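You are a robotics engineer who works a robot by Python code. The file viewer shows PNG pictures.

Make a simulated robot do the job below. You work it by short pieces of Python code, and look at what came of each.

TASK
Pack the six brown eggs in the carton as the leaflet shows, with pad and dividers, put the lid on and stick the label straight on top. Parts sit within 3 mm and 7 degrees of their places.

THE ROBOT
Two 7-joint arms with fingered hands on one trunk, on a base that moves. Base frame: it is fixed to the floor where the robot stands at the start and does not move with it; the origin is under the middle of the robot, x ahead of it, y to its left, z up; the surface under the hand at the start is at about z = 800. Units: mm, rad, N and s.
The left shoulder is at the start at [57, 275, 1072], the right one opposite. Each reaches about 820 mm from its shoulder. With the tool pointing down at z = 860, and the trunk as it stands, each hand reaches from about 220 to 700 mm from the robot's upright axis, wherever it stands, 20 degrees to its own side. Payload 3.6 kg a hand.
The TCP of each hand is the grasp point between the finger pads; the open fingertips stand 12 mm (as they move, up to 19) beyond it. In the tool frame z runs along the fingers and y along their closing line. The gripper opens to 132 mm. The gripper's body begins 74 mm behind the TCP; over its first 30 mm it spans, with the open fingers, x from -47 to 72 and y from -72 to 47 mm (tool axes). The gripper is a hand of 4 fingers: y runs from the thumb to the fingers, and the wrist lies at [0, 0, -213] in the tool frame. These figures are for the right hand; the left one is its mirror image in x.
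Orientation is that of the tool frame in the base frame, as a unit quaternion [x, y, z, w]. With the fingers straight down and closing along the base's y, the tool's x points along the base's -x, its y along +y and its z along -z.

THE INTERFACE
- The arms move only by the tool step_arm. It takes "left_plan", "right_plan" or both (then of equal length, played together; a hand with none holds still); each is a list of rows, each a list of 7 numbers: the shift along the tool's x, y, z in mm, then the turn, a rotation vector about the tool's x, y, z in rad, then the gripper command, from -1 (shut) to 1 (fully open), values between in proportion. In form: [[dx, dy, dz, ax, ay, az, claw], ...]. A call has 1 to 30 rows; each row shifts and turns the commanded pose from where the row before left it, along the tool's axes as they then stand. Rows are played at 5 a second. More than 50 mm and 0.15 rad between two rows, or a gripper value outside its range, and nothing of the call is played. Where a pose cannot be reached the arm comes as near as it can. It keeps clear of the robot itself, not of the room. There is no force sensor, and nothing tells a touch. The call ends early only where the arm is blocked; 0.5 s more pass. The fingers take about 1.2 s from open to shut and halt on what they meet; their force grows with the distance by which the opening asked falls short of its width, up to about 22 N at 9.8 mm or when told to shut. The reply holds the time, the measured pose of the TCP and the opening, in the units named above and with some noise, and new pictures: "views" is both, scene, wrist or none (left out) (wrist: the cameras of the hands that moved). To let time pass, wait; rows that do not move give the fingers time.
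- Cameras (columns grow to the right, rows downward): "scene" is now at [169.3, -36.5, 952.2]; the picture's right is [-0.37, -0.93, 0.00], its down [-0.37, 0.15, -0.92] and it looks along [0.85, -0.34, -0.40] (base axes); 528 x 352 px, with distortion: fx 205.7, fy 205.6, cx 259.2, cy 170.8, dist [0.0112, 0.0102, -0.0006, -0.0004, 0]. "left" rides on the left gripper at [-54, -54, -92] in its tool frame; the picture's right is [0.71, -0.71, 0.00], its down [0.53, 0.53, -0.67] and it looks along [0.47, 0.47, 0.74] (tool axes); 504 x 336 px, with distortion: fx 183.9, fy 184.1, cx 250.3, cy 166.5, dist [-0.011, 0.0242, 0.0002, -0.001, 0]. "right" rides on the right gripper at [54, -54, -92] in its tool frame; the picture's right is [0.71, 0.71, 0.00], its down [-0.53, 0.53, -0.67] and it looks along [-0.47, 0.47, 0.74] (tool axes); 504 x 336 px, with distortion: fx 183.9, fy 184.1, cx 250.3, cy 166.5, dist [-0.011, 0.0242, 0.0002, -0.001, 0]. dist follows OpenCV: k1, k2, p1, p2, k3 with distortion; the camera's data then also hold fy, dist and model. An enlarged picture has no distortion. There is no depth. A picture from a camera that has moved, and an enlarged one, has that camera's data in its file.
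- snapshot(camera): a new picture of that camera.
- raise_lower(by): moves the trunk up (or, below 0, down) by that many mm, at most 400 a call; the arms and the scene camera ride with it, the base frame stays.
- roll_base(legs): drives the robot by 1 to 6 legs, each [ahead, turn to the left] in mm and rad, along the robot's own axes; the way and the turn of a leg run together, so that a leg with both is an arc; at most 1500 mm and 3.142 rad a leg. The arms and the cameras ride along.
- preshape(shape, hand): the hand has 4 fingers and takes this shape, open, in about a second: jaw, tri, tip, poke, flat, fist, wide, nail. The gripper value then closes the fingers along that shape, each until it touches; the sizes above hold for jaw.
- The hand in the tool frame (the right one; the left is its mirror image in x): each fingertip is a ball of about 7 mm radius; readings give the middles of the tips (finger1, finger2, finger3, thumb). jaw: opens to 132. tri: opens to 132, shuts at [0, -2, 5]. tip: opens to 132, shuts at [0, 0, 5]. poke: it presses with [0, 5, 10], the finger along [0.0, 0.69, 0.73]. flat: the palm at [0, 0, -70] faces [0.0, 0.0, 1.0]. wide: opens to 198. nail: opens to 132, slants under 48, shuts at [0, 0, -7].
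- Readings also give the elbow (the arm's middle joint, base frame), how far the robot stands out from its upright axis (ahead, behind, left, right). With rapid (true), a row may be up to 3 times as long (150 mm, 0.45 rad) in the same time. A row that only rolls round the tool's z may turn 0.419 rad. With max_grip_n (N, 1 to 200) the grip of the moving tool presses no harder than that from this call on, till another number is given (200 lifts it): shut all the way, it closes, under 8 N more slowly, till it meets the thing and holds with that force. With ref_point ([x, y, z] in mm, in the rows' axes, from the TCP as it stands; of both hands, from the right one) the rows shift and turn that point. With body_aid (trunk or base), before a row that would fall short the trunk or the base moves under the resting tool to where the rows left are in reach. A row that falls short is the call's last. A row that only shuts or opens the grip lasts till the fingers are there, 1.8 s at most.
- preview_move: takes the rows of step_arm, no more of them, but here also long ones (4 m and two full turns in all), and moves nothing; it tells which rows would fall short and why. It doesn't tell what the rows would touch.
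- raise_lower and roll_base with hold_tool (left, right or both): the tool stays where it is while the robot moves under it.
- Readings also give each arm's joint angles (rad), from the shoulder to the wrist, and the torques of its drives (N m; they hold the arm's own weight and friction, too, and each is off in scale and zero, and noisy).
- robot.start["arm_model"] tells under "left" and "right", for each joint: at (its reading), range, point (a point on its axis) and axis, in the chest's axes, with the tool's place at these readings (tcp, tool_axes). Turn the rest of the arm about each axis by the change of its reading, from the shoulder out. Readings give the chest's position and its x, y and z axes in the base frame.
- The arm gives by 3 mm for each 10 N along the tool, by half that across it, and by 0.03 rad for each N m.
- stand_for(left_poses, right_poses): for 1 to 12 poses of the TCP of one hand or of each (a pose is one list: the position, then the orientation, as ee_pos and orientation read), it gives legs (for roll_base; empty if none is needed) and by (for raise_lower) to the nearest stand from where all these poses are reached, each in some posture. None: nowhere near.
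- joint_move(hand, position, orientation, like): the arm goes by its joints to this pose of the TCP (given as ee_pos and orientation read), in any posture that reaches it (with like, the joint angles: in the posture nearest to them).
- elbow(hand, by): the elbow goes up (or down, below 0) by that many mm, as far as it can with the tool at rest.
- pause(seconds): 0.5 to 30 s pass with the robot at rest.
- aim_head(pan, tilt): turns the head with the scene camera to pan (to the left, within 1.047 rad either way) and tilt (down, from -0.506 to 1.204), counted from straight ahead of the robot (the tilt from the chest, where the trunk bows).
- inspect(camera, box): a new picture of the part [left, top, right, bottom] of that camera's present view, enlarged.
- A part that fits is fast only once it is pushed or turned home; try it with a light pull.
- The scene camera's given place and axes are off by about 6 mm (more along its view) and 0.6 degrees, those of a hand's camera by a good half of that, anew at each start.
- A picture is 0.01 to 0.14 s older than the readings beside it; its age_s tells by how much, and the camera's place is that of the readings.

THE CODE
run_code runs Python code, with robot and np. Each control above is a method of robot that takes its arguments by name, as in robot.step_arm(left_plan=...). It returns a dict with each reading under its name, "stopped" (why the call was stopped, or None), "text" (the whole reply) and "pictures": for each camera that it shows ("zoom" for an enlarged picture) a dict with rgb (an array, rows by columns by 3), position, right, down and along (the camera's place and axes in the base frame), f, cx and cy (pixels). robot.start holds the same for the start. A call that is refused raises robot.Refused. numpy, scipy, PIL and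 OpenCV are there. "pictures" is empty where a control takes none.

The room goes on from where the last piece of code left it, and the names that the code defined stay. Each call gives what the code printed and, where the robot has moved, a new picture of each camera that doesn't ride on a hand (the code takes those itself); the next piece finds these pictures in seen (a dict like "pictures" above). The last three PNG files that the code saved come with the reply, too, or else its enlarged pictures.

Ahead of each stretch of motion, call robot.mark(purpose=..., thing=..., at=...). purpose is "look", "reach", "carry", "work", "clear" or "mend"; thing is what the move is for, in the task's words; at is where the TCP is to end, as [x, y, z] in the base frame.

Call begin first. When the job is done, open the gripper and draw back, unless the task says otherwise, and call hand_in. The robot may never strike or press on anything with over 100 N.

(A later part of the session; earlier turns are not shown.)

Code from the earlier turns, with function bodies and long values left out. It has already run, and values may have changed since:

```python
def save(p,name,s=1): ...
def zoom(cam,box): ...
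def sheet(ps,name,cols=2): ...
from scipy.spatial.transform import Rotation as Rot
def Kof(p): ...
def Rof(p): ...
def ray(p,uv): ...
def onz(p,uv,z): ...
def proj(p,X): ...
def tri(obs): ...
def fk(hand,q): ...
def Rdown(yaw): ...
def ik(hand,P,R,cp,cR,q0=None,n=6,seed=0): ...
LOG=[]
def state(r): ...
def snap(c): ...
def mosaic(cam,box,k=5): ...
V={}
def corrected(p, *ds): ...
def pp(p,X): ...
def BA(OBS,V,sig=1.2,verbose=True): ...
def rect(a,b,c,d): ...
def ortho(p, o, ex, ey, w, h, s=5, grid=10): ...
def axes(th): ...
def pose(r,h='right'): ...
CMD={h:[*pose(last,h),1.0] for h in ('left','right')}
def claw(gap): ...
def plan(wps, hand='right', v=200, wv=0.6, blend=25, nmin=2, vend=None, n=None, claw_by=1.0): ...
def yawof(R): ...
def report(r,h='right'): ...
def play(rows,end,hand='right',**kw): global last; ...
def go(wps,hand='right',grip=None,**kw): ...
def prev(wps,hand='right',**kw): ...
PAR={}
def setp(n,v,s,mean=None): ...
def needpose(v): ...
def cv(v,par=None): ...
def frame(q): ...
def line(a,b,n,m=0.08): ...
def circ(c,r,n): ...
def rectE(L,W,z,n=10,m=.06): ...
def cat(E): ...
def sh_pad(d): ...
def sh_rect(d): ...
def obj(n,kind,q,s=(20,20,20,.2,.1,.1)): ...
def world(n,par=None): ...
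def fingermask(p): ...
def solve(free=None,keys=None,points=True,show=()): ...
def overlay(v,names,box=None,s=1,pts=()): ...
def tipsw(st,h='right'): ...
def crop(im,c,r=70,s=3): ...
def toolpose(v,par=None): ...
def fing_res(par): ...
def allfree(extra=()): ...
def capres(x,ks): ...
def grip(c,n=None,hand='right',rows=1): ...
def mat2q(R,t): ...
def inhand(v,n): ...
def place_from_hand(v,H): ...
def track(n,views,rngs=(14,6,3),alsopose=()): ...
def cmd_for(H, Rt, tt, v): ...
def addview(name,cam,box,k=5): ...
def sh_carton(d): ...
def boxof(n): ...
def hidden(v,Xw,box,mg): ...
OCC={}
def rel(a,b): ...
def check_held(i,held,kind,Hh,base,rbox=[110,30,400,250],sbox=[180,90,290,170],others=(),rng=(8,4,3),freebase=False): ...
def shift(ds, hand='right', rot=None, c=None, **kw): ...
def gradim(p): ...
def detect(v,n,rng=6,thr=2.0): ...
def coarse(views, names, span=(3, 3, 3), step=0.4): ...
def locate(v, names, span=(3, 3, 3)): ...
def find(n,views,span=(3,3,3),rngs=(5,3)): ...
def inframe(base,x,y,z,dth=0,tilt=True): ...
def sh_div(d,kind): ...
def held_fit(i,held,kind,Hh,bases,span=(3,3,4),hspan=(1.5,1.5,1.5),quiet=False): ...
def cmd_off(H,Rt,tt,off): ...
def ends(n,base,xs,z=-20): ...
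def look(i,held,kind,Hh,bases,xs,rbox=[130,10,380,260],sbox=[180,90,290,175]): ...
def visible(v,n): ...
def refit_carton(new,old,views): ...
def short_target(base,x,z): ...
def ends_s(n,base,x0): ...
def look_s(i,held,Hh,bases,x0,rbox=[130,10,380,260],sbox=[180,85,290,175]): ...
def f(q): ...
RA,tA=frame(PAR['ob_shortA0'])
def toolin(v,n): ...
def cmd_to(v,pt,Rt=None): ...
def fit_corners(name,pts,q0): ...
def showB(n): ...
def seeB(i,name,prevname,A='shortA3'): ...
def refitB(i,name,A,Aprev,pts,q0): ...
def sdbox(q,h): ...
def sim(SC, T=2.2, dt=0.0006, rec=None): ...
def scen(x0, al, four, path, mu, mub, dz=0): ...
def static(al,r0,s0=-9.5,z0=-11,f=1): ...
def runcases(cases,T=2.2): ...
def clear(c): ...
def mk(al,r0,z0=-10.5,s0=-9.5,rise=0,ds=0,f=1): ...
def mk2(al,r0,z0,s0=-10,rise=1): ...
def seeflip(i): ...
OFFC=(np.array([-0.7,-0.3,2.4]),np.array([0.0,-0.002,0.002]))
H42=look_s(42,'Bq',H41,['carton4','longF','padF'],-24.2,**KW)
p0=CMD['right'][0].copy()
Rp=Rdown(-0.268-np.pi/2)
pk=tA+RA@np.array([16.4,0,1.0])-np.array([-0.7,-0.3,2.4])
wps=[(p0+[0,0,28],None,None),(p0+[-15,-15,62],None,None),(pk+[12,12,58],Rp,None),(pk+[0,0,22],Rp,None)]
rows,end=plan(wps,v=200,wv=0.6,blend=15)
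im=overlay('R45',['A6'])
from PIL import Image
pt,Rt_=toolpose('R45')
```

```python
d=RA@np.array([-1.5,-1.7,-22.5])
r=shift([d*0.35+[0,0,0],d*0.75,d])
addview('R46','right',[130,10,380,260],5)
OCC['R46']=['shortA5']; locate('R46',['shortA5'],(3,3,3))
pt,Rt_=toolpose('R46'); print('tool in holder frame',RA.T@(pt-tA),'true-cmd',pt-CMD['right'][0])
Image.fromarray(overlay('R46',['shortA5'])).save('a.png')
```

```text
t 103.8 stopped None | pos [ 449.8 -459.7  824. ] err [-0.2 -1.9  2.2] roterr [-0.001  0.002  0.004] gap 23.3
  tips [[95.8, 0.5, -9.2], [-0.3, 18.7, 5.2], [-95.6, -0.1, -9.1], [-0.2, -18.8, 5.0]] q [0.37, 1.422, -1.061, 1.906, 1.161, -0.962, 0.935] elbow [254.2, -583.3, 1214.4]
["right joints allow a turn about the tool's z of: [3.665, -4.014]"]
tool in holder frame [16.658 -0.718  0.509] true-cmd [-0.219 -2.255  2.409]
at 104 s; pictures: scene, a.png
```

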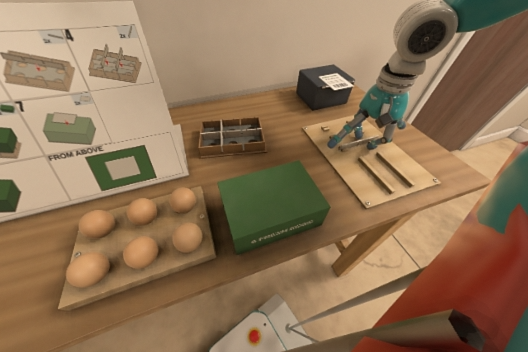

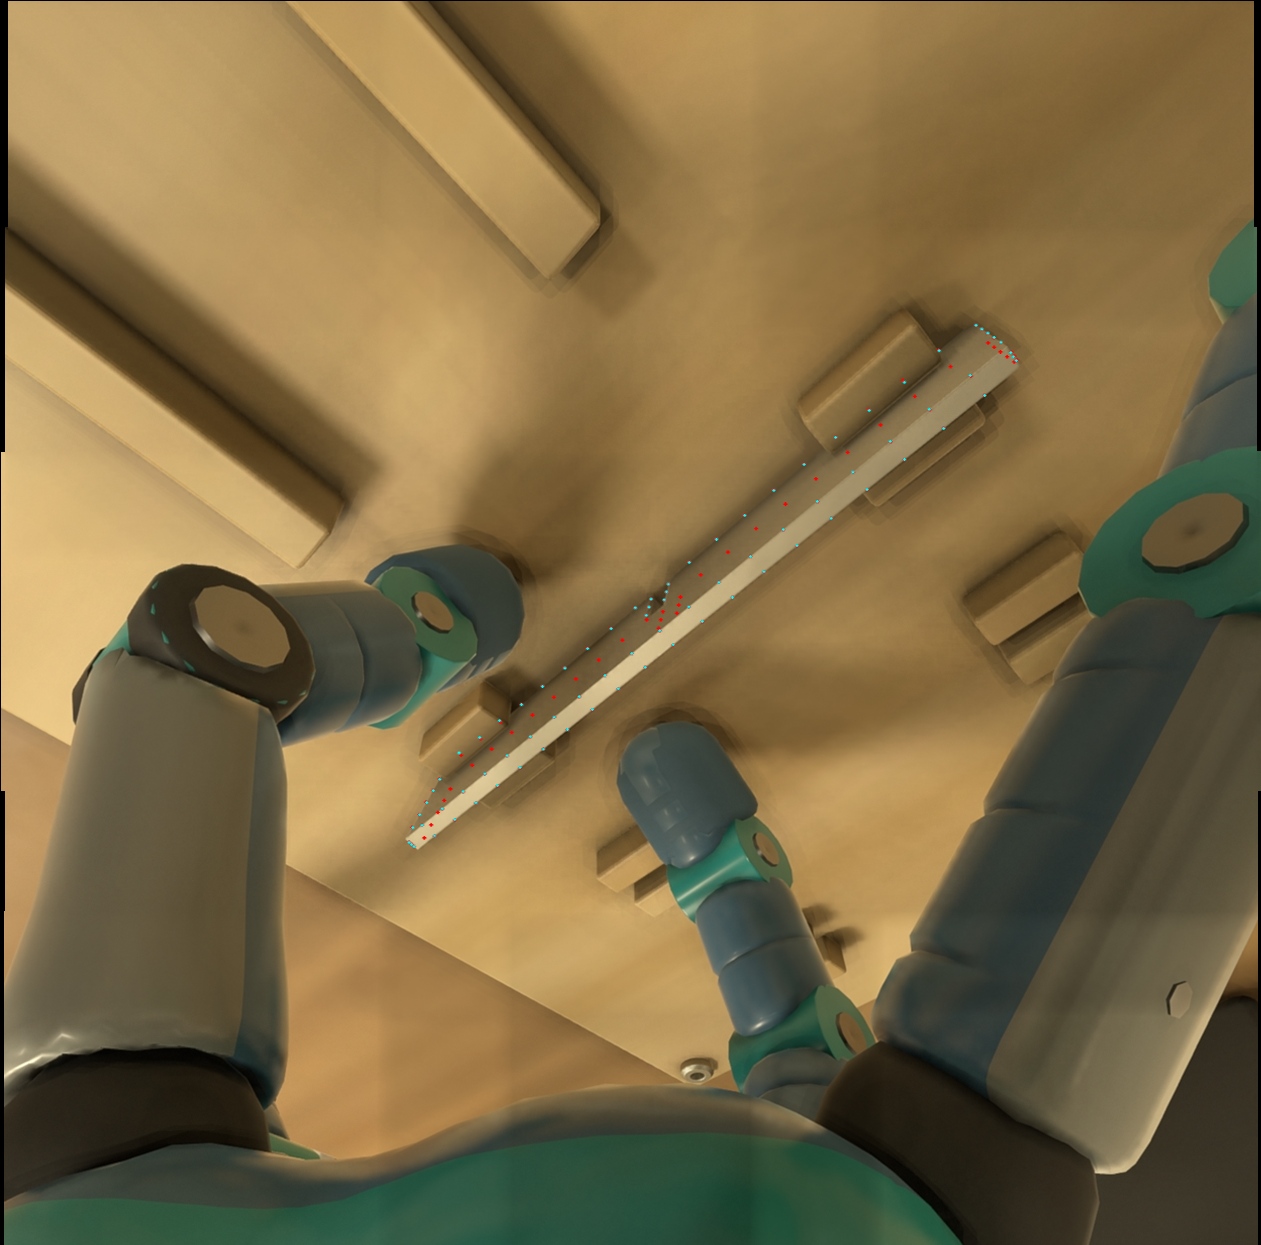

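```python
r=grip(-1,10)
addview('R47','right',[130,10,380,260],5); addview('S47','scene',[270,70,410,180],6)
save(V['R47'][0],'a.png'); save(V['S47'][0],'b.png')
```

```text
t 105.1 stopped None | pos [ 449.  -461.2  824.4] err [-1.  -3.4  2.6] roterr [-0.001  0.002  0.004] gap 0.1
  tips [[94.5, 0.6, -8.2], [0.3, 6.4, 5.4], [-94.9, 0.3, -7.6], [0.0, -5.0, 5.2]] q [0.37, 1.422, -1.059, 1.908, 1.161, -0.963, 0.937] elbow [252.8, -582.0, 1211.4]
["right joints allow a turn about the tool's z of: [3.665, -4.014]"]
at 105 s; pictures: scene, a.png, b.png
```

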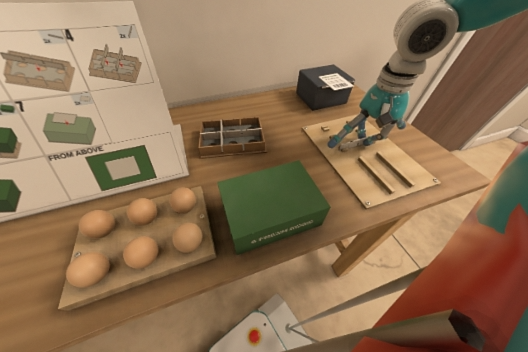

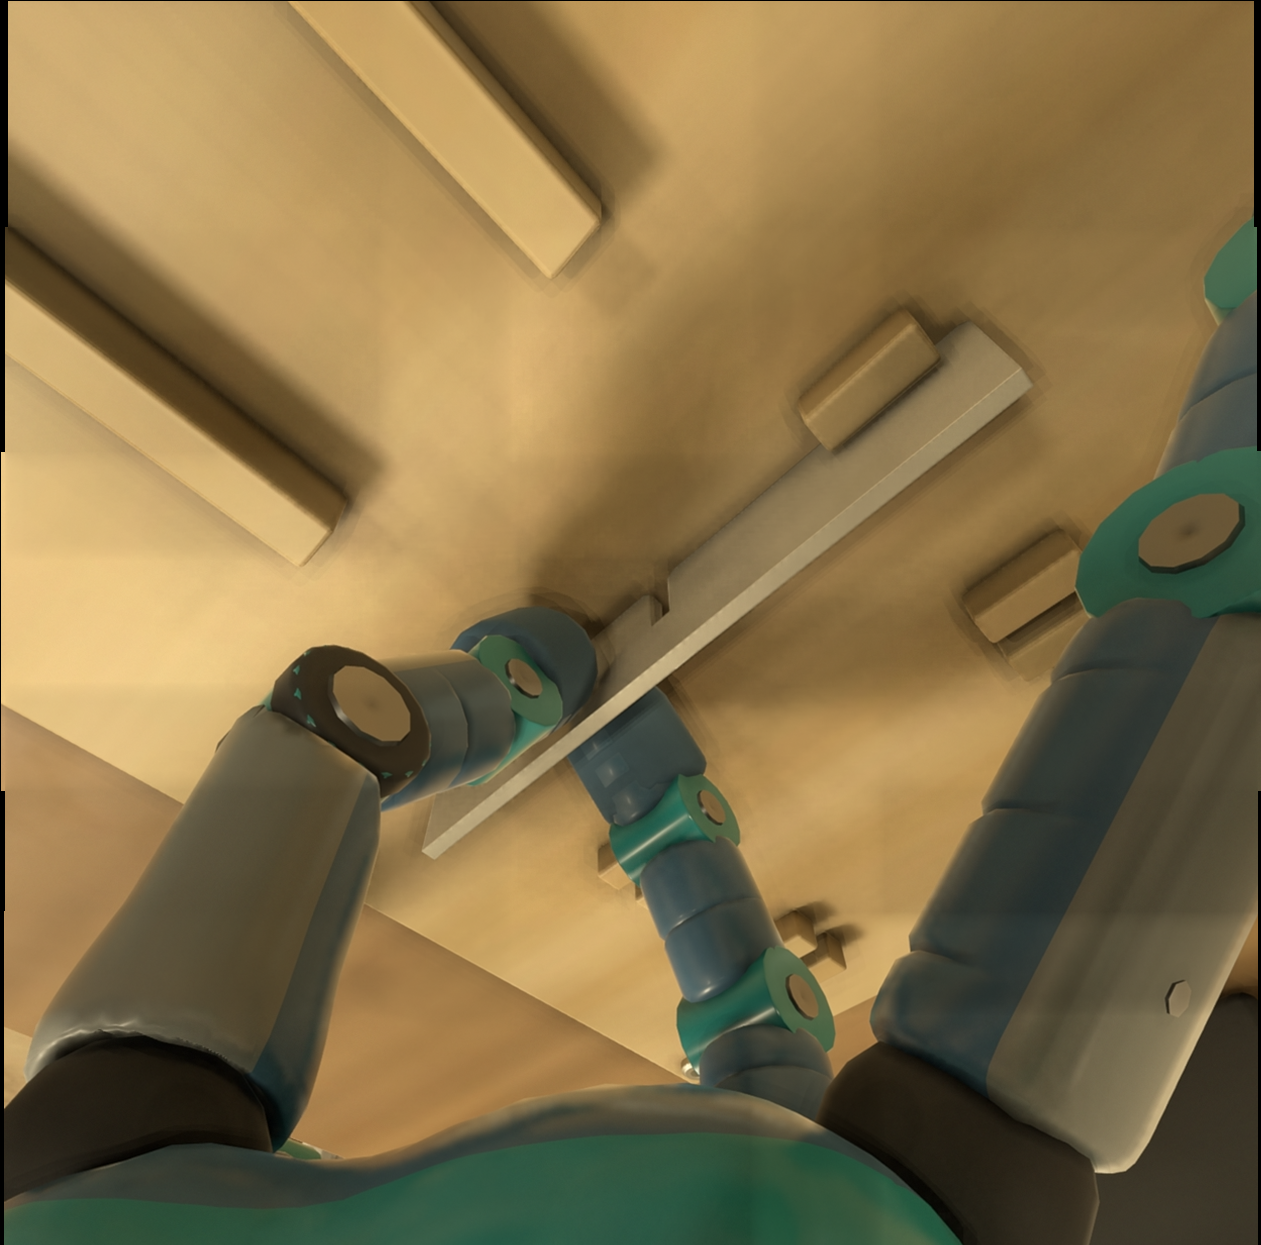

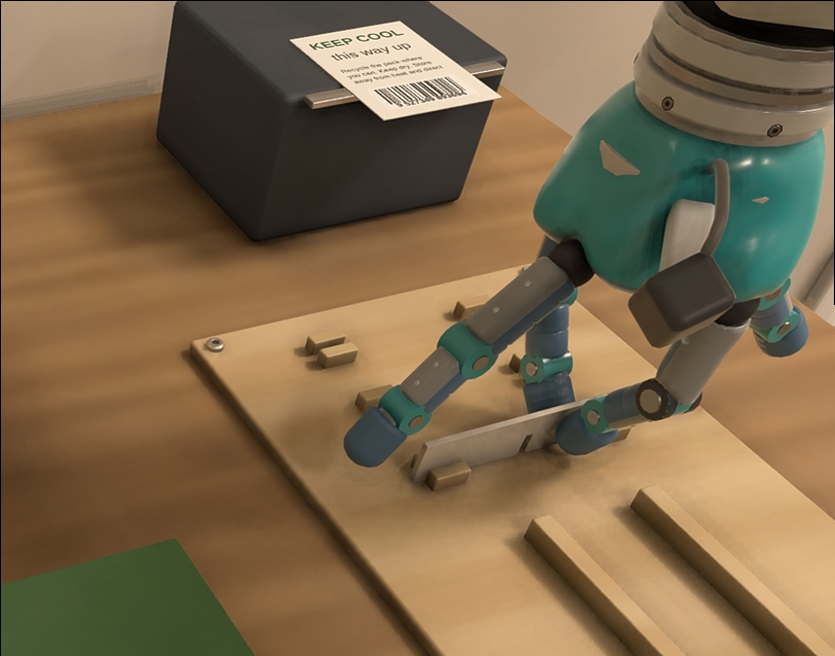

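```python
PAR['pose_R47']=PAR['pose_R46'].copy() if 'pose_R47' in PAR else None
if PAR['pose_R47'] is None:
    del PAR['pose_R47']; needpose('R47')
obj('A7','short',np.r_[tA+RA@np.array([-0.6,-0.5,0]),-0.268+np.pi,0,0],(3,3,3,0.05,0.1,0.1))
OCC['R47']=['A7']
find('A7',['R47'],(3,3,3),(6,4,3))
H47=inhand('R47','A7'); print(H47, Rot.from_matrix(H47[0]).as_rotvec()); print(H42)
Image.fromarray(overlay('R47',['A7'],[380,250,1080,900],2)).save('a.png')
Rt,tt=short_target('carton5',24.2,28)
pc,Rc_=cmd_off(H47,Rt,tt,OFFC); print(pc,Rc_,yawof(Rc_))
```

```text
A7 [ 454.5969 -443.6372  823.4618    2.8783   -0.0449    0.0028] [('R47', 67)]
(array([[ 1.   ,  0.   ,  0.003],
       [ 0.   , -0.999, -0.045],
       [ 0.003,  0.045, -0.999]]), array([17.228,  0.122,  0.426])) [3.096 0.    0.004]
(array([[ 0.989, -0.006,  0.147],
       [ 0.003, -0.998, -0.061],
       [ 0.148,  0.061, -0.987]]), array([15.497, -1.694, -1.073]))
[ 654.03  -243.032  852.399] [[-0.887  0.462 -0.025]
 [ 0.462  0.886 -0.039]
 [ 0.005 -0.046 -0.999]] -0.4802448766061103
at 105 s; pictures: a.png
```

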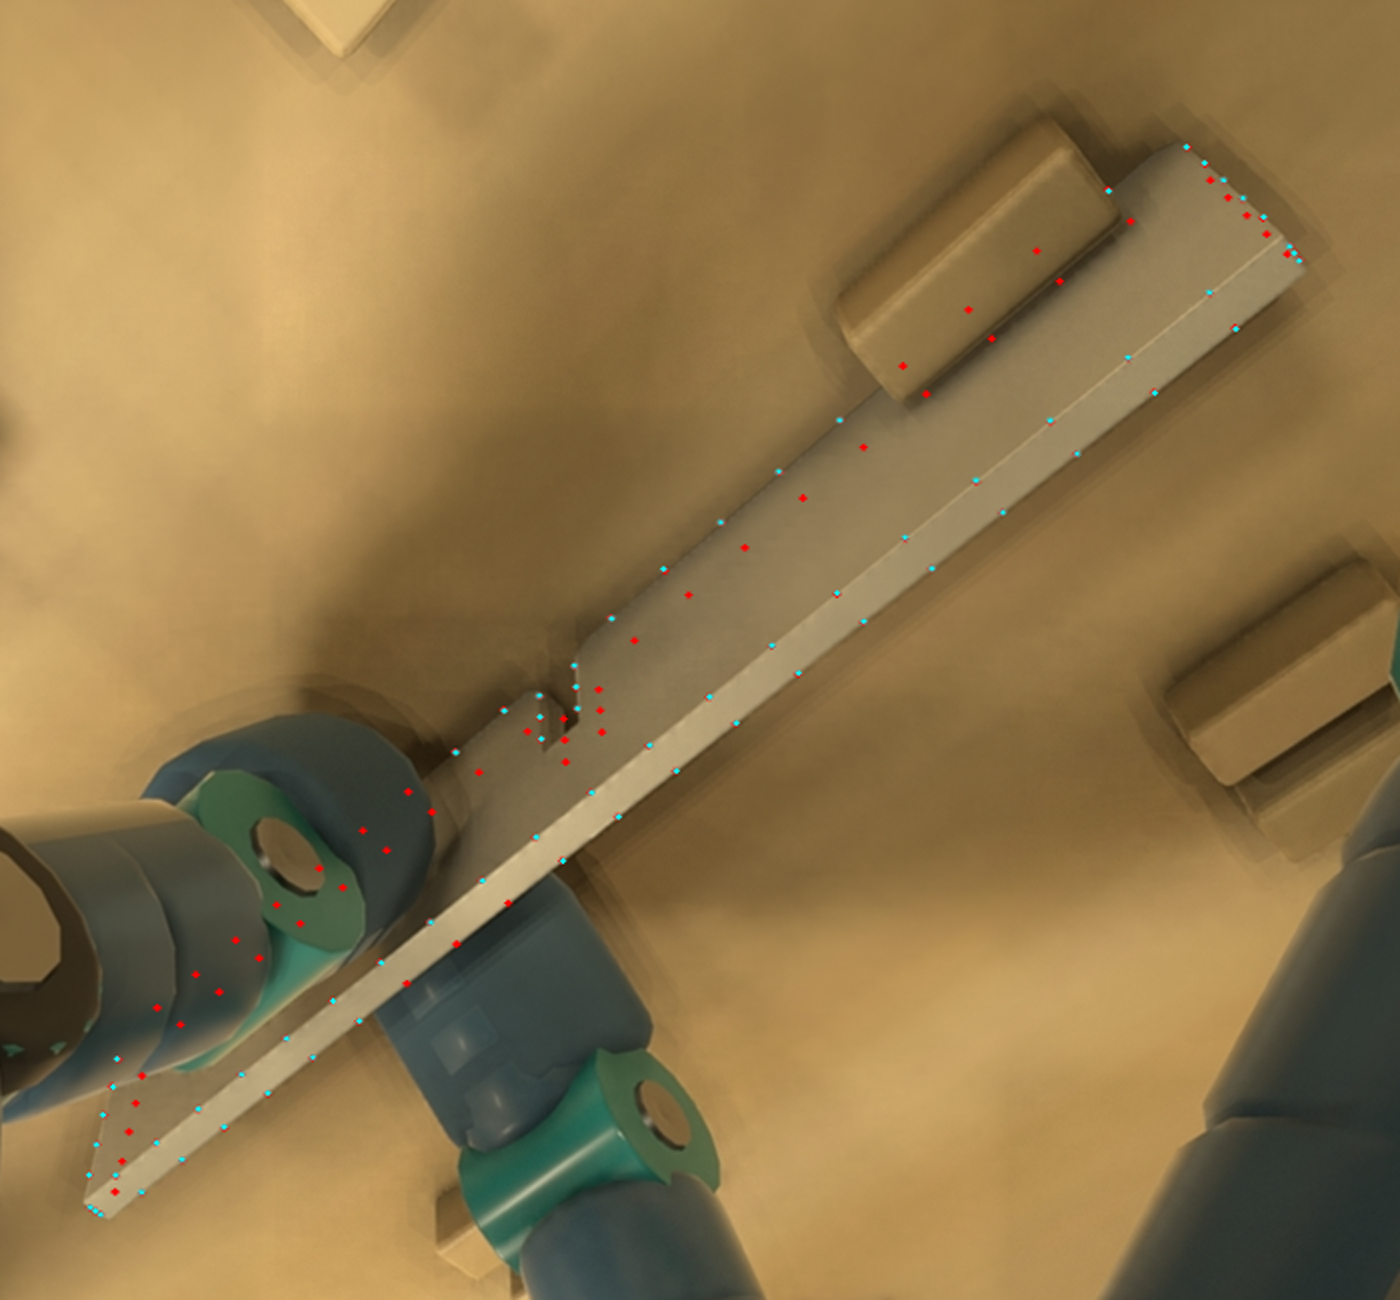

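```python
p0=CMD['right'][0].copy()
robot.mark(purpose='carry',thing='second short divider',at=[654.,-243.,826.])
wps=[(p0+[0,0,24],None,None),(p0+[6,12,62],None,None),(pc+[-14,-14,30],Rc_,None),(pc,Rc_,None)]
r=go(wps,v=170,wv=0.55,blend=15)
obj('Bseat','short',mat2q(*short_target('carton5',-24.2,0)),(1,1,1,0.02,0.05,0.02))
H48=look_s(48,'A8',H47,['carton5','longF','padF','Bseat'],24.2)
Image.fromarray(overlay('R48',['A8','carton5'])).save('a.png'); Image.fromarray(overlay('S48',['A8','carton5'],None,2)).save('b.png')
```

```text
t 109.8 stopped None | pos [ 654.1 -244.   853.2] err [ 0.1 -1.   0.8] roterr [-0.     0.001 -0.   ] gap 0.1
  tips [[75.9, -0.6, 4.2], [0.3, 6.4, 5.4], [-75.0, 0.1, 4.3], [0.0, -5.0, 5.2]] q [0.986, 0.684, -1.216, 1.295, 1.222, -1.347, -0.29] elbow [446.5, -411.2, 1151.7]
["right joints allow a turn about the tool's z of: [4.189, -2.618]"]
ob_A8 [ 637.6728 -234.9095  854.0914   -2.0515    0.0415    0.0117] sd [0.1039 0.1203 0.2064 0.0027 0.0038 0.0054]
pose_R48 [ 0.8206  0.3898  1.0226 -0.0029 -0.0002 -0.0024] sd [0.1722 0.1682 0.0826 0.0011 0.001  0.0008]
pose_S48 [-0.1325 -0.1078  0.4323 -0.0004  0.      0.0008] sd [0.4613 0.4289 0.353  0.0009 0.0009 0.0009]
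{'R48:A8': (66, 0.26), 'R48:carton5': (69, 0.32), 'R48:longF': (46, 1.13), 'R48:padF': (50, 0.7), 'R48:Bseat': (27, 0.76), 'S48:A8': (13, 1.33), 'S48:carton5': (106, 0.24), 'S48:longF': (59, 0.76), 'S48:padF': (45, 0.26), 'S48:Bseat': (50, 0.19)}
moved in hand (own axes) [ 0.06 -0.21  0.91] [0.041 0.013 0.001]
true-cmd [-1.18 -0.17  1.14] [-0.    -0.001 -0.001]
turn error (carton axes) [ 0.012 -0.042 -0.002]
  lower edge near [ 0.58 -0.31  7.12]
  lower edge mid [ 0.66 -0.32  7.69]
  lower edge far [ 0.75 -0.32  8.26]
at 110 s; pictures: scene, a.png, b.png
```

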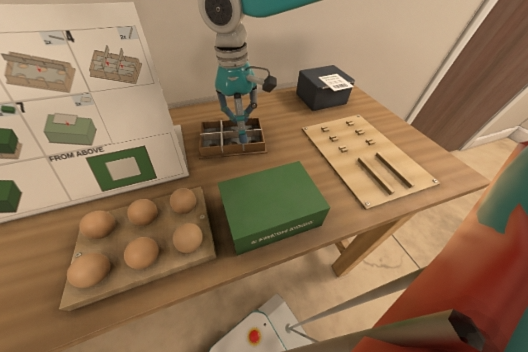

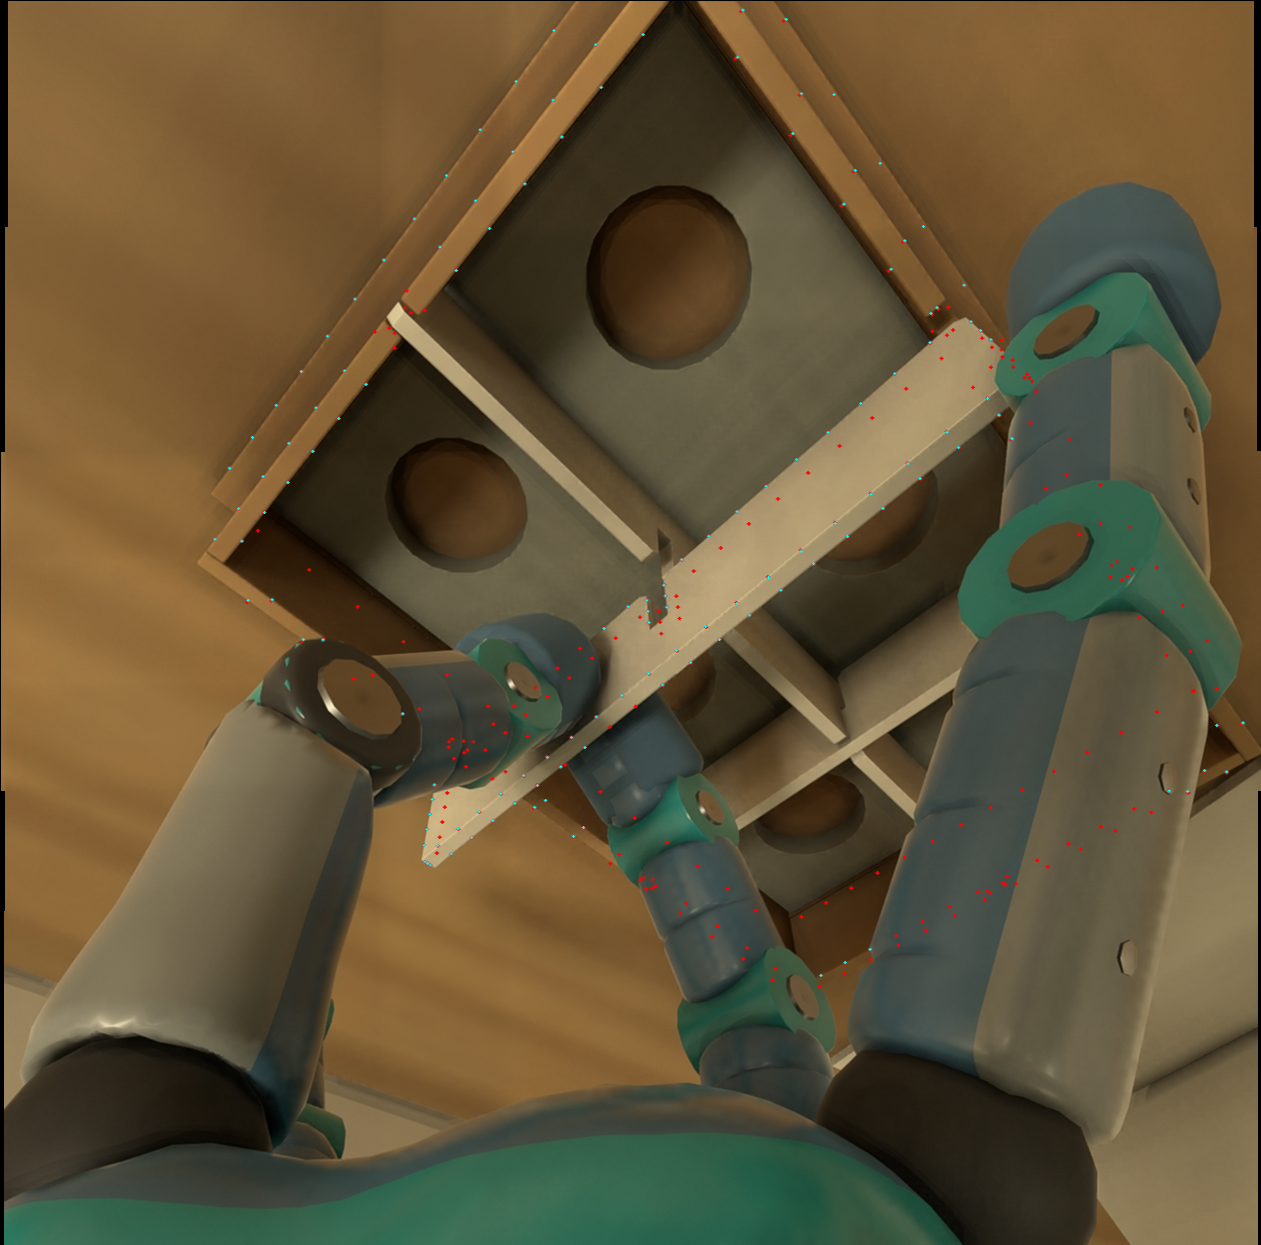

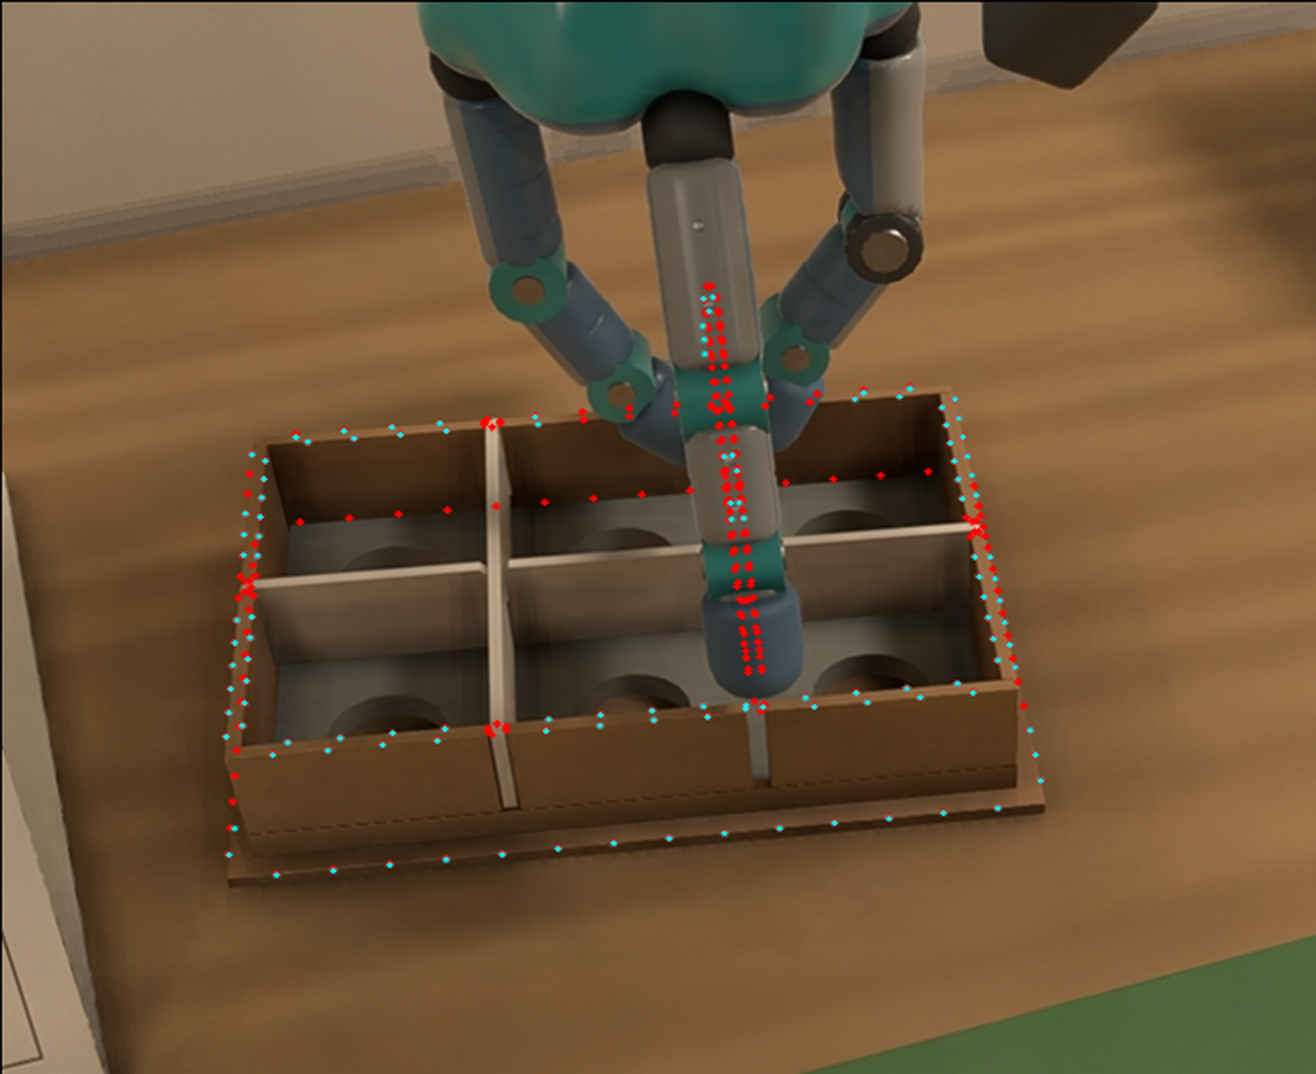

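```python
for s in LOG[-22:]:
    print(s['t'],np.round(s['right_ee_pos'],0),s.get('right_shape'),s['right_finger_gap'],s['right_fingertips'][0],s['right_fingertips'][2])
```

```text
67.0 [ 479. -442.  871.] jaw 25.2 [18.8, -0.7, 5.1] [-19.1, 0.5, 4.7]
69.8 [ 466. -440.  839.] tip 38.6 [95.7, -0.3, -8.2] [-93.2, 0.1, -7.0]
71.1 [ 462. -436.  829.] tip 30.6 [95.7, -0.3, -8.2] [-93.2, 0.1, -7.0]
72.4 [ 462. -436.  830.] tip 0.0 [95.6, 0.6, -10.4] [-93.2, 0.1, -7.0]
75.5 [ 463. -438.  832.] tip 31.8 [95.7, -0.2, -8.8] [-93.5, -0.2, -6.9]
77.4 [ 464. -434.  834.] tip 21.6 [91.8, 0.0, -6.0] [-91.9, -0.5, -5.0]
79.8 [ 494. -392.  874.] tip 23.4 [91.8, 0.0, -6.0] [-89.4, -0.1, -4.1]
82.0 [ 504. -394.  835.] tip 23.4 [91.8, 0.0, -6.0] [-89.4, -0.1, -4.1]
83.3 [ 504. -396.  820.] tip 23.3 [91.8, 0.0, -6.0] [-89.4, -0.1, -4.1]
86.6 [ 505. -395.  822.] tip 3.1 [84.4, -0.5, 0.3] [-88.0, 0.0, -3.3]
88.4 [ 508. -395.  857.] tip 2.9 [81.3, -0.3, 2.2] [-76.1, 0.3, 3.7]
92.1 [ 674. -199.  847.] tip 2.9 [81.3, -0.3, 2.2] [-74.7, -1.3, 4.4]
93.0 [ 676. -199.  845.] tip 2.9 [81.3, -0.3, 2.2] [-74.7, -1.3, 4.4]
93.5 [ 675. -198.  842.] tip 2.9 [81.3, -0.3, 2.2] [-74.7, -1.3, 4.4]
94.8 [ 674. -199.  838.] tip 2.9 [81.3, -0.3, 2.2] [-74.7, -1.3, 4.4]
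96.1 [ 676. -199.  825.] tip 2.9 [81.3, -0.1, 2.0] [-74.7, -1.3, 4.4]
96.9 [ 676. -199.  822.] tip 2.9 [81.3, -0.1, 2.0] [-74.7, -1.3, 4.4]
98.4 [ 675. -200.  822.] tip 23.1 [94.6, -1.2, -9.0] [-94.3, -0.8, -7.3]
102.9 [ 451. -463.  846.] tip 23.3 [95.8, 0.5, -9.2] [-95.6, -0.1, -9.1]
103.8 [ 450. -460.  824.] tip 23.3 [95.8, 0.5, -9.2] [-95.6, -0.1, -9.1]
105.1 [ 449. -461.  824.] tip 0.1 [94.5, 0.6, -8.2] [-94.9, 0.3, -7.6]
109.8 [ 654. -244.  853.] tip 0.1 [75.9, -0.6, 4.2] [-75.0, 0.1, 4.3]
at 110 s; pictures: none, as the robot has not moved
```

```python
OFF=(np.array([-1.1,-0.2,1.5]),np.array([0,-0.001,-0.001]))
Rt,tt=short_target('carton5',24.2,21.5)
pc,Rc_=cmd_off(H48,Rt,tt,OFF)
r=go([(pc,Rc_,None)],n=3)
B=['carton5','longF','padF','Bseat']
H49=look_s(49,'A9',H48,B,24.2)
Image.fromarray(overlay('R49',['A9','carton5'],[380,250,1080,900],2)).save('a.png')
```

```text
t 110.7 stopped None | pos [ 653.2 -244.7  846.5] err [-1.2 -1.4  0.8] roterr [ 0.001  0.001 -0.004] gap 0.1
  tips [[75.9, -0.6, 4.2], [0.3, 6.4, 5.4], [-75.0, 0.1, 4.3], [0.0, -5.0, 5.2]] q [0.96, 0.693, -1.201, 1.29, 1.229, -1.306, -0.316] elbow [441.2, -416.0, 1147.4]
["right joints allow a turn about the tool's z of: [4.189, -2.618]"]
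ob_A9 [ 637.6448 -235.3983  846.9646   -2.0516    0.0021    0.0029] sd [0.1019 0.1259 0.2048 0.0028 0.0038 0.0053]
pose_R49 [ 0.8199 -0.4754  0.4693 -0.0021 -0.0014 -0.0006] sd [0.1612 0.1614 0.0811 0.001  0.001  0.0009]
pose_S49 [-0.107  -0.1053  0.4052 -0.0005 -0.0002  0.0009] sd [0.4672 0.4324 0.3561 0.0009 0.0009 0.0009]
{'R49:A9': (67, 0.24), 'R49:carton5': (63, 0.42), 'R49:longF': (41, 1.3), 'R49:padF': (48, 0.54), 'R49:Bseat': (27, 0.78), 'S49:A9': (12, 1.26), 'S49:carton5': (104, 0.26), 'S49:longF': (60, 0.78), 'S49:padF': (43, 0.28), 'S49:Bseat': (50, 0.22)}
moved in hand (own axes) [-0.   -0.03 -0.04] [0.    0.001 0.   ]
true-cmd [-1.57 -0.35  0.63] [-0.003 -0.002 -0.003]
turn error (carton axes) [ 0.003 -0.002 -0.002]
  lower edge near [ 0.22 -0.29  0.41]
  lower edge mid [ 0.32 -0.29  0.55]
  lower edge far [ 0.43 -0.29  0.69]
at 111 s; pictures: scene, a.png
```

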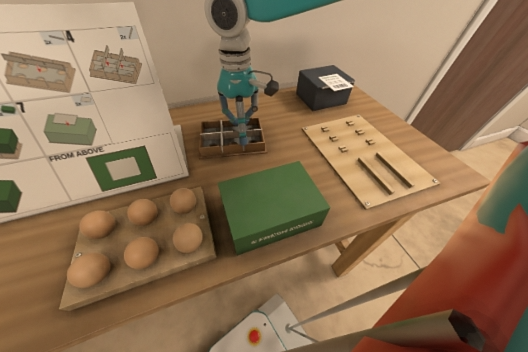

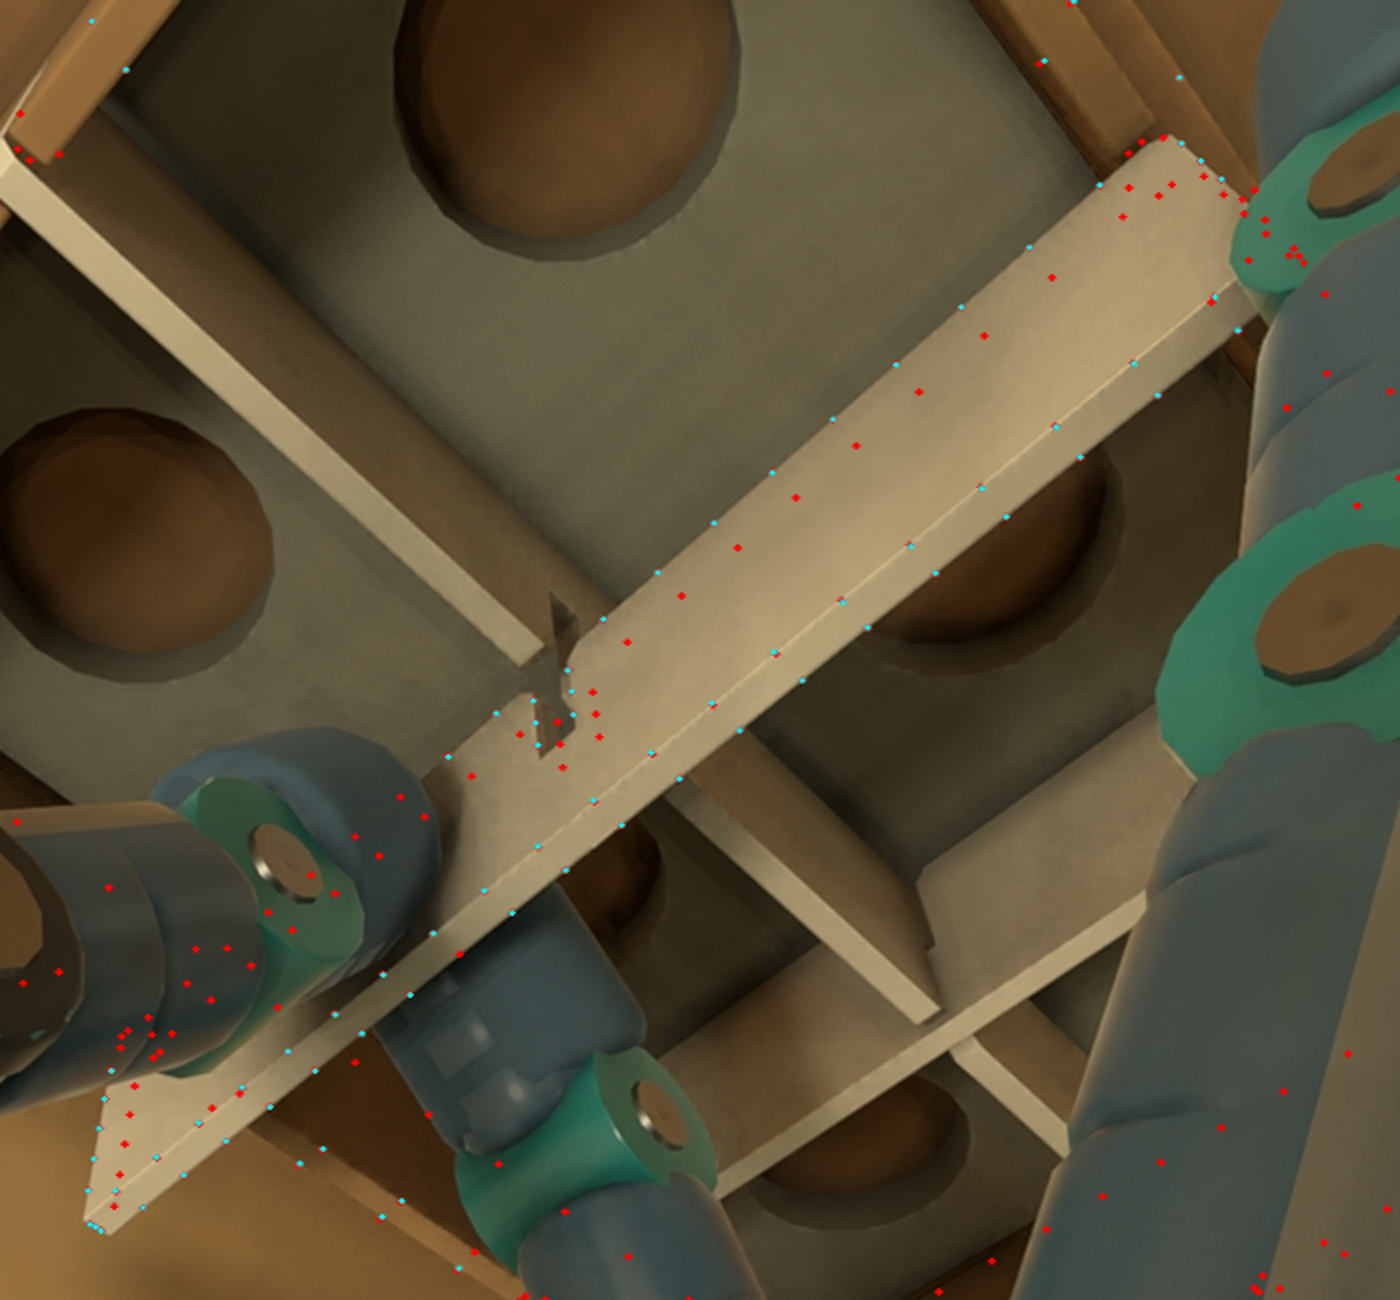

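```python
Rc5,tc5=frame(PAR['ob_carton5'])
d=Rc5@np.array([-0.35,0.3,0])
r=shift([d+[0,0,-1.5],d+[0,0,-4],d+[0,0,-6.5]])
H50=look_s(50,'A10',H49,B,24.2)
Image.fromarray(overlay('R50',['A10','carton5'],[380,250,1080,900],2)).save('a.png')
```

```text
t 111.8 stopped None | pos [ 653.9 -243.7  839. ] err [-0.9 -0.5 -0.2] roterr [-0.001  0.001 -0.003] gap 0.1
  tips [[75.9, -0.6, 4.2], [0.3, 6.4, 5.4], [-75.0, 0.1, 4.3], [0.0, -5.0, 5.2]] q [0.953, 0.684, -1.204, 1.274, 1.223, -1.295, -0.325] elbow [441.6, -414.7, 1145.7]
["right joints allow a turn about the tool's z of: [4.189, -2.618]"]
ob_A10 [ 637.9827 -234.753   841.1094   -2.0508    0.0031    0.0076] sd [0.1164 0.1584 0.2474 0.0035 0.004  0.0067]
pose_R50 [ 0.9528  0.014   0.3731 -0.0032 -0.0005 -0.0026] sd [0.1548 0.1486 0.0761 0.001  0.001  0.0008]
pose_S50 [-0.0635 -0.0726  0.4147 -0.0005 -0.0006  0.    ] sd [0.4678 0.4391 0.3566 0.0009 0.0009 0.0009]
{'R50:A10': (61, 0.28), 'R50:carton5': (66, 0.23), 'R50:longF': (40, 1.03), 'R50:padF': (45, 0.73), 'R50:Bseat': (26, 0.76), 'S50:A10': (12, 1.23), 'S50:carton5': (98, 0.29), 'S50:longF': (60, 0.79), 'S50:padF': (40, 0.34), 'S50:Bseat': (50, 0.19)}
moved in hand (own axes) [ 0.07 -0.06 -0.11] [ 0.     0.004 -0.002]
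true-cmd [-1.61  0.07  1.39] [-0.004 -0.002 -0.001]
turn error (carton axes) [ 0.008 -0.003 -0.001]
  lower edge near [-0.45 -0.19 -5.68]
  lower edge mid [-0.39 -0.19 -5.31]
  lower edge far [-0.32 -0.19 -4.94]
at 112 s; pictures: scene, a.png
```

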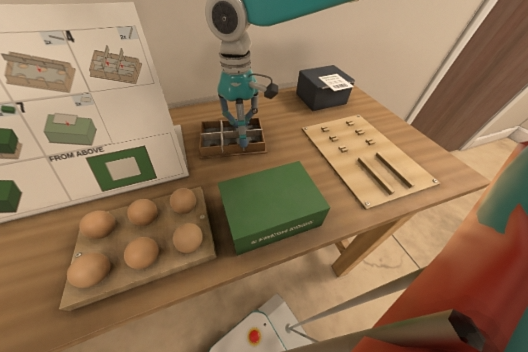

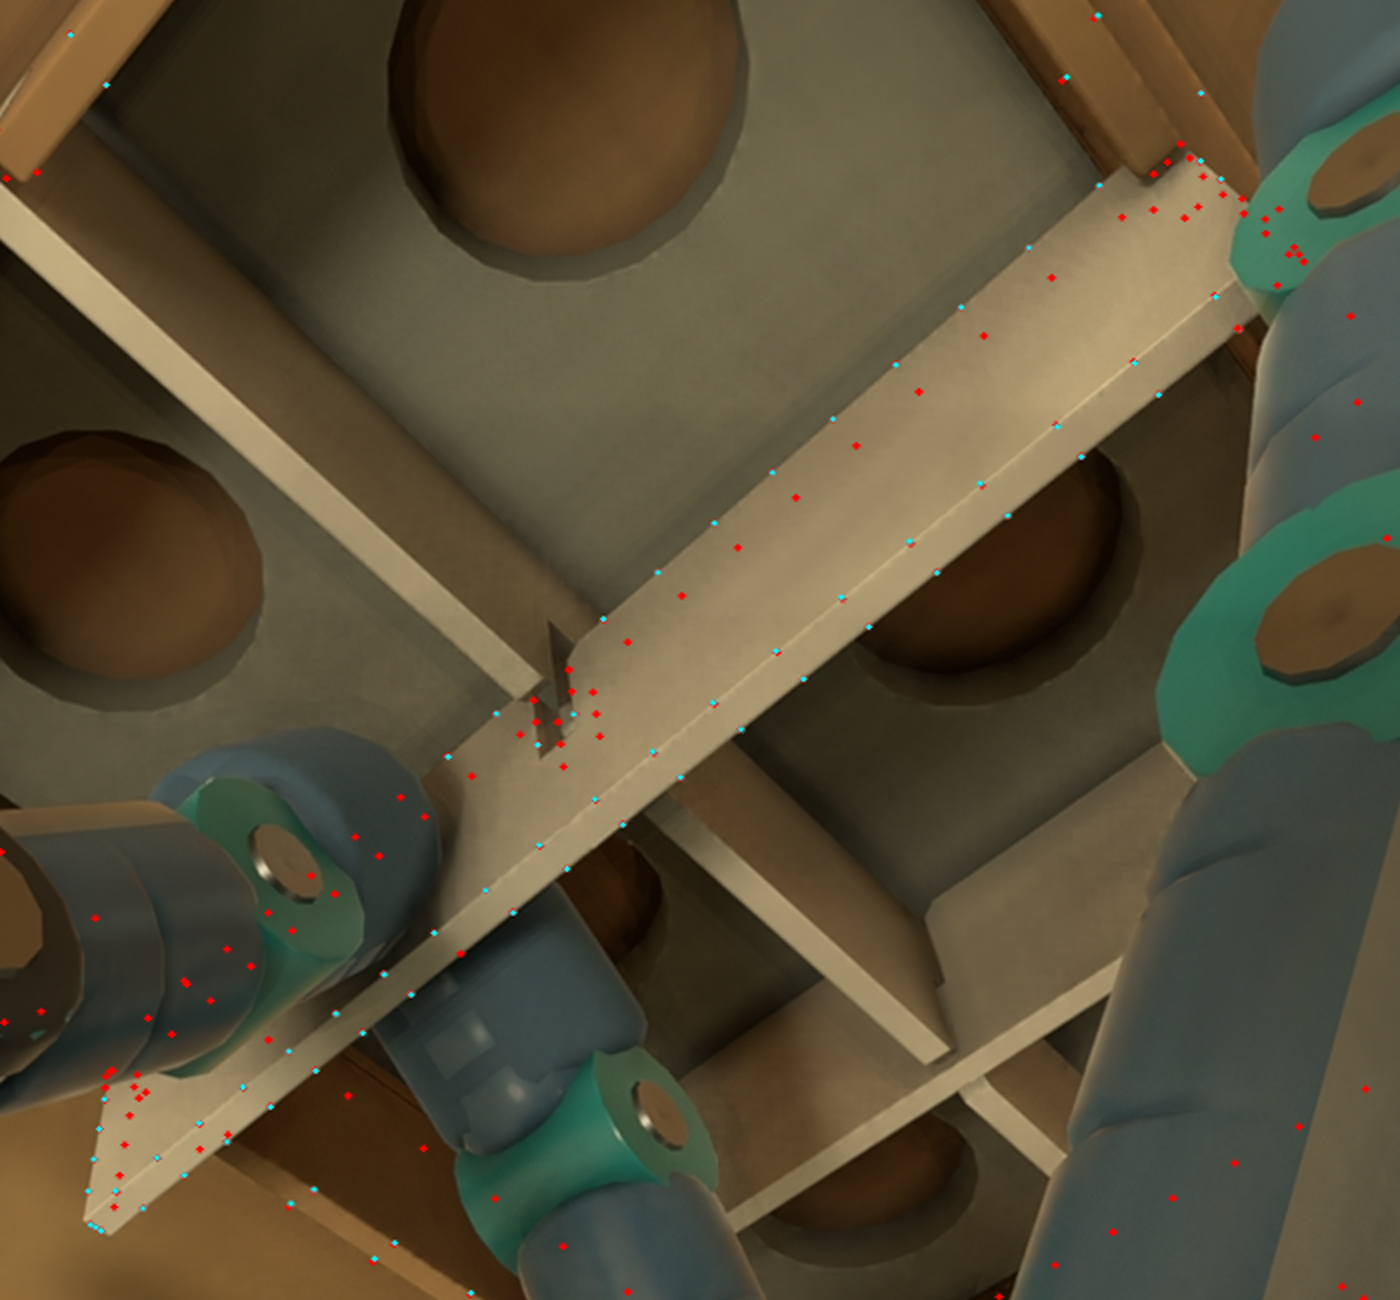

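```python
d=Rc5@np.array([0.3,0.15,0])
r=shift([d+[0,0,-3],d+[0,0,-7],d+[0,0,-11],d+[0,0,-14],d+[0,0,-15.3]])
H51=look_s(51,'A11',H50,B,24.2)
Image.fromarray(overlay('R51',['A11','carton5'],[380,250,1080,900],2)).save('a.png')
save(V['S51'][0],'b.png',2)
```

```text
t 113.3 stopped None | pos [ 654.9 -245.3  824.6] err [ 0.1 -1.8  0.7] roterr [-0.001  0.001 -0.003] gap 0.1
  tips [[75.9, -0.6, 4.2], [0.3, 6.4, 5.4], [-75.0, 0.1, 4.3], [0.0, -5.0, 5.2]] q [0.941, 0.656, -1.21, 1.222, 1.215, -1.269, -0.349] elbow [440.0, -409.3, 1136.9]
["right joints allow a turn about the tool's z of: [4.189, -2.618]"]
ob_A11 [ 639.2271 -235.3594  825.3878   -2.0557   -0.0423    0.0008] sd [0.4745 0.2408 0.3294 0.0053 0.0421 0.0104]
pose_R51 [ 1.079  -1.3134 -1.2346  0.0002  0.0008  0.0014] sd [0.1037 0.1607 0.0542 0.0011 0.0008 0.0007]
pose_S51 [-0.2587  0.0283  0.27   -0.0014 -0.0008  0.0017] sd [0.4689 0.4435 0.3532 0.0009 0.0009 0.001 ]
{'R51:A11': (41, 0.05), 'R51:carton5': (70, 0.23), 'R51:longF': (20, 1.12), 'R51:padF': (45, 0.73), 'R51:Bseat': (21, 0.9), 'S51:A11': (17, 0.64), 'S51:carton5': (99, 0.25), 'S51:longF': (56, 1.02), 'S51:padF': (38, 0.38), 'S51:Bseat': (50, 0.24)}
moved in hand (own axes) [-0.81 -0.59 -0.81] [-0.046 -0.    -0.001]
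true-cmd [-1.39 -0.4   1.66] [-0.001  0.004 -0.005]
turn error (carton axes) [ 0.001  0.042 -0.006]
  lower edge near [ -1.64   1.06 -21.05]
  lower edge mid [ -1.33   1.06 -21.01]
  lower edge far [ -1.02   1.06 -20.97]
at 113 s; pictures: scene, a.png, b.png
```

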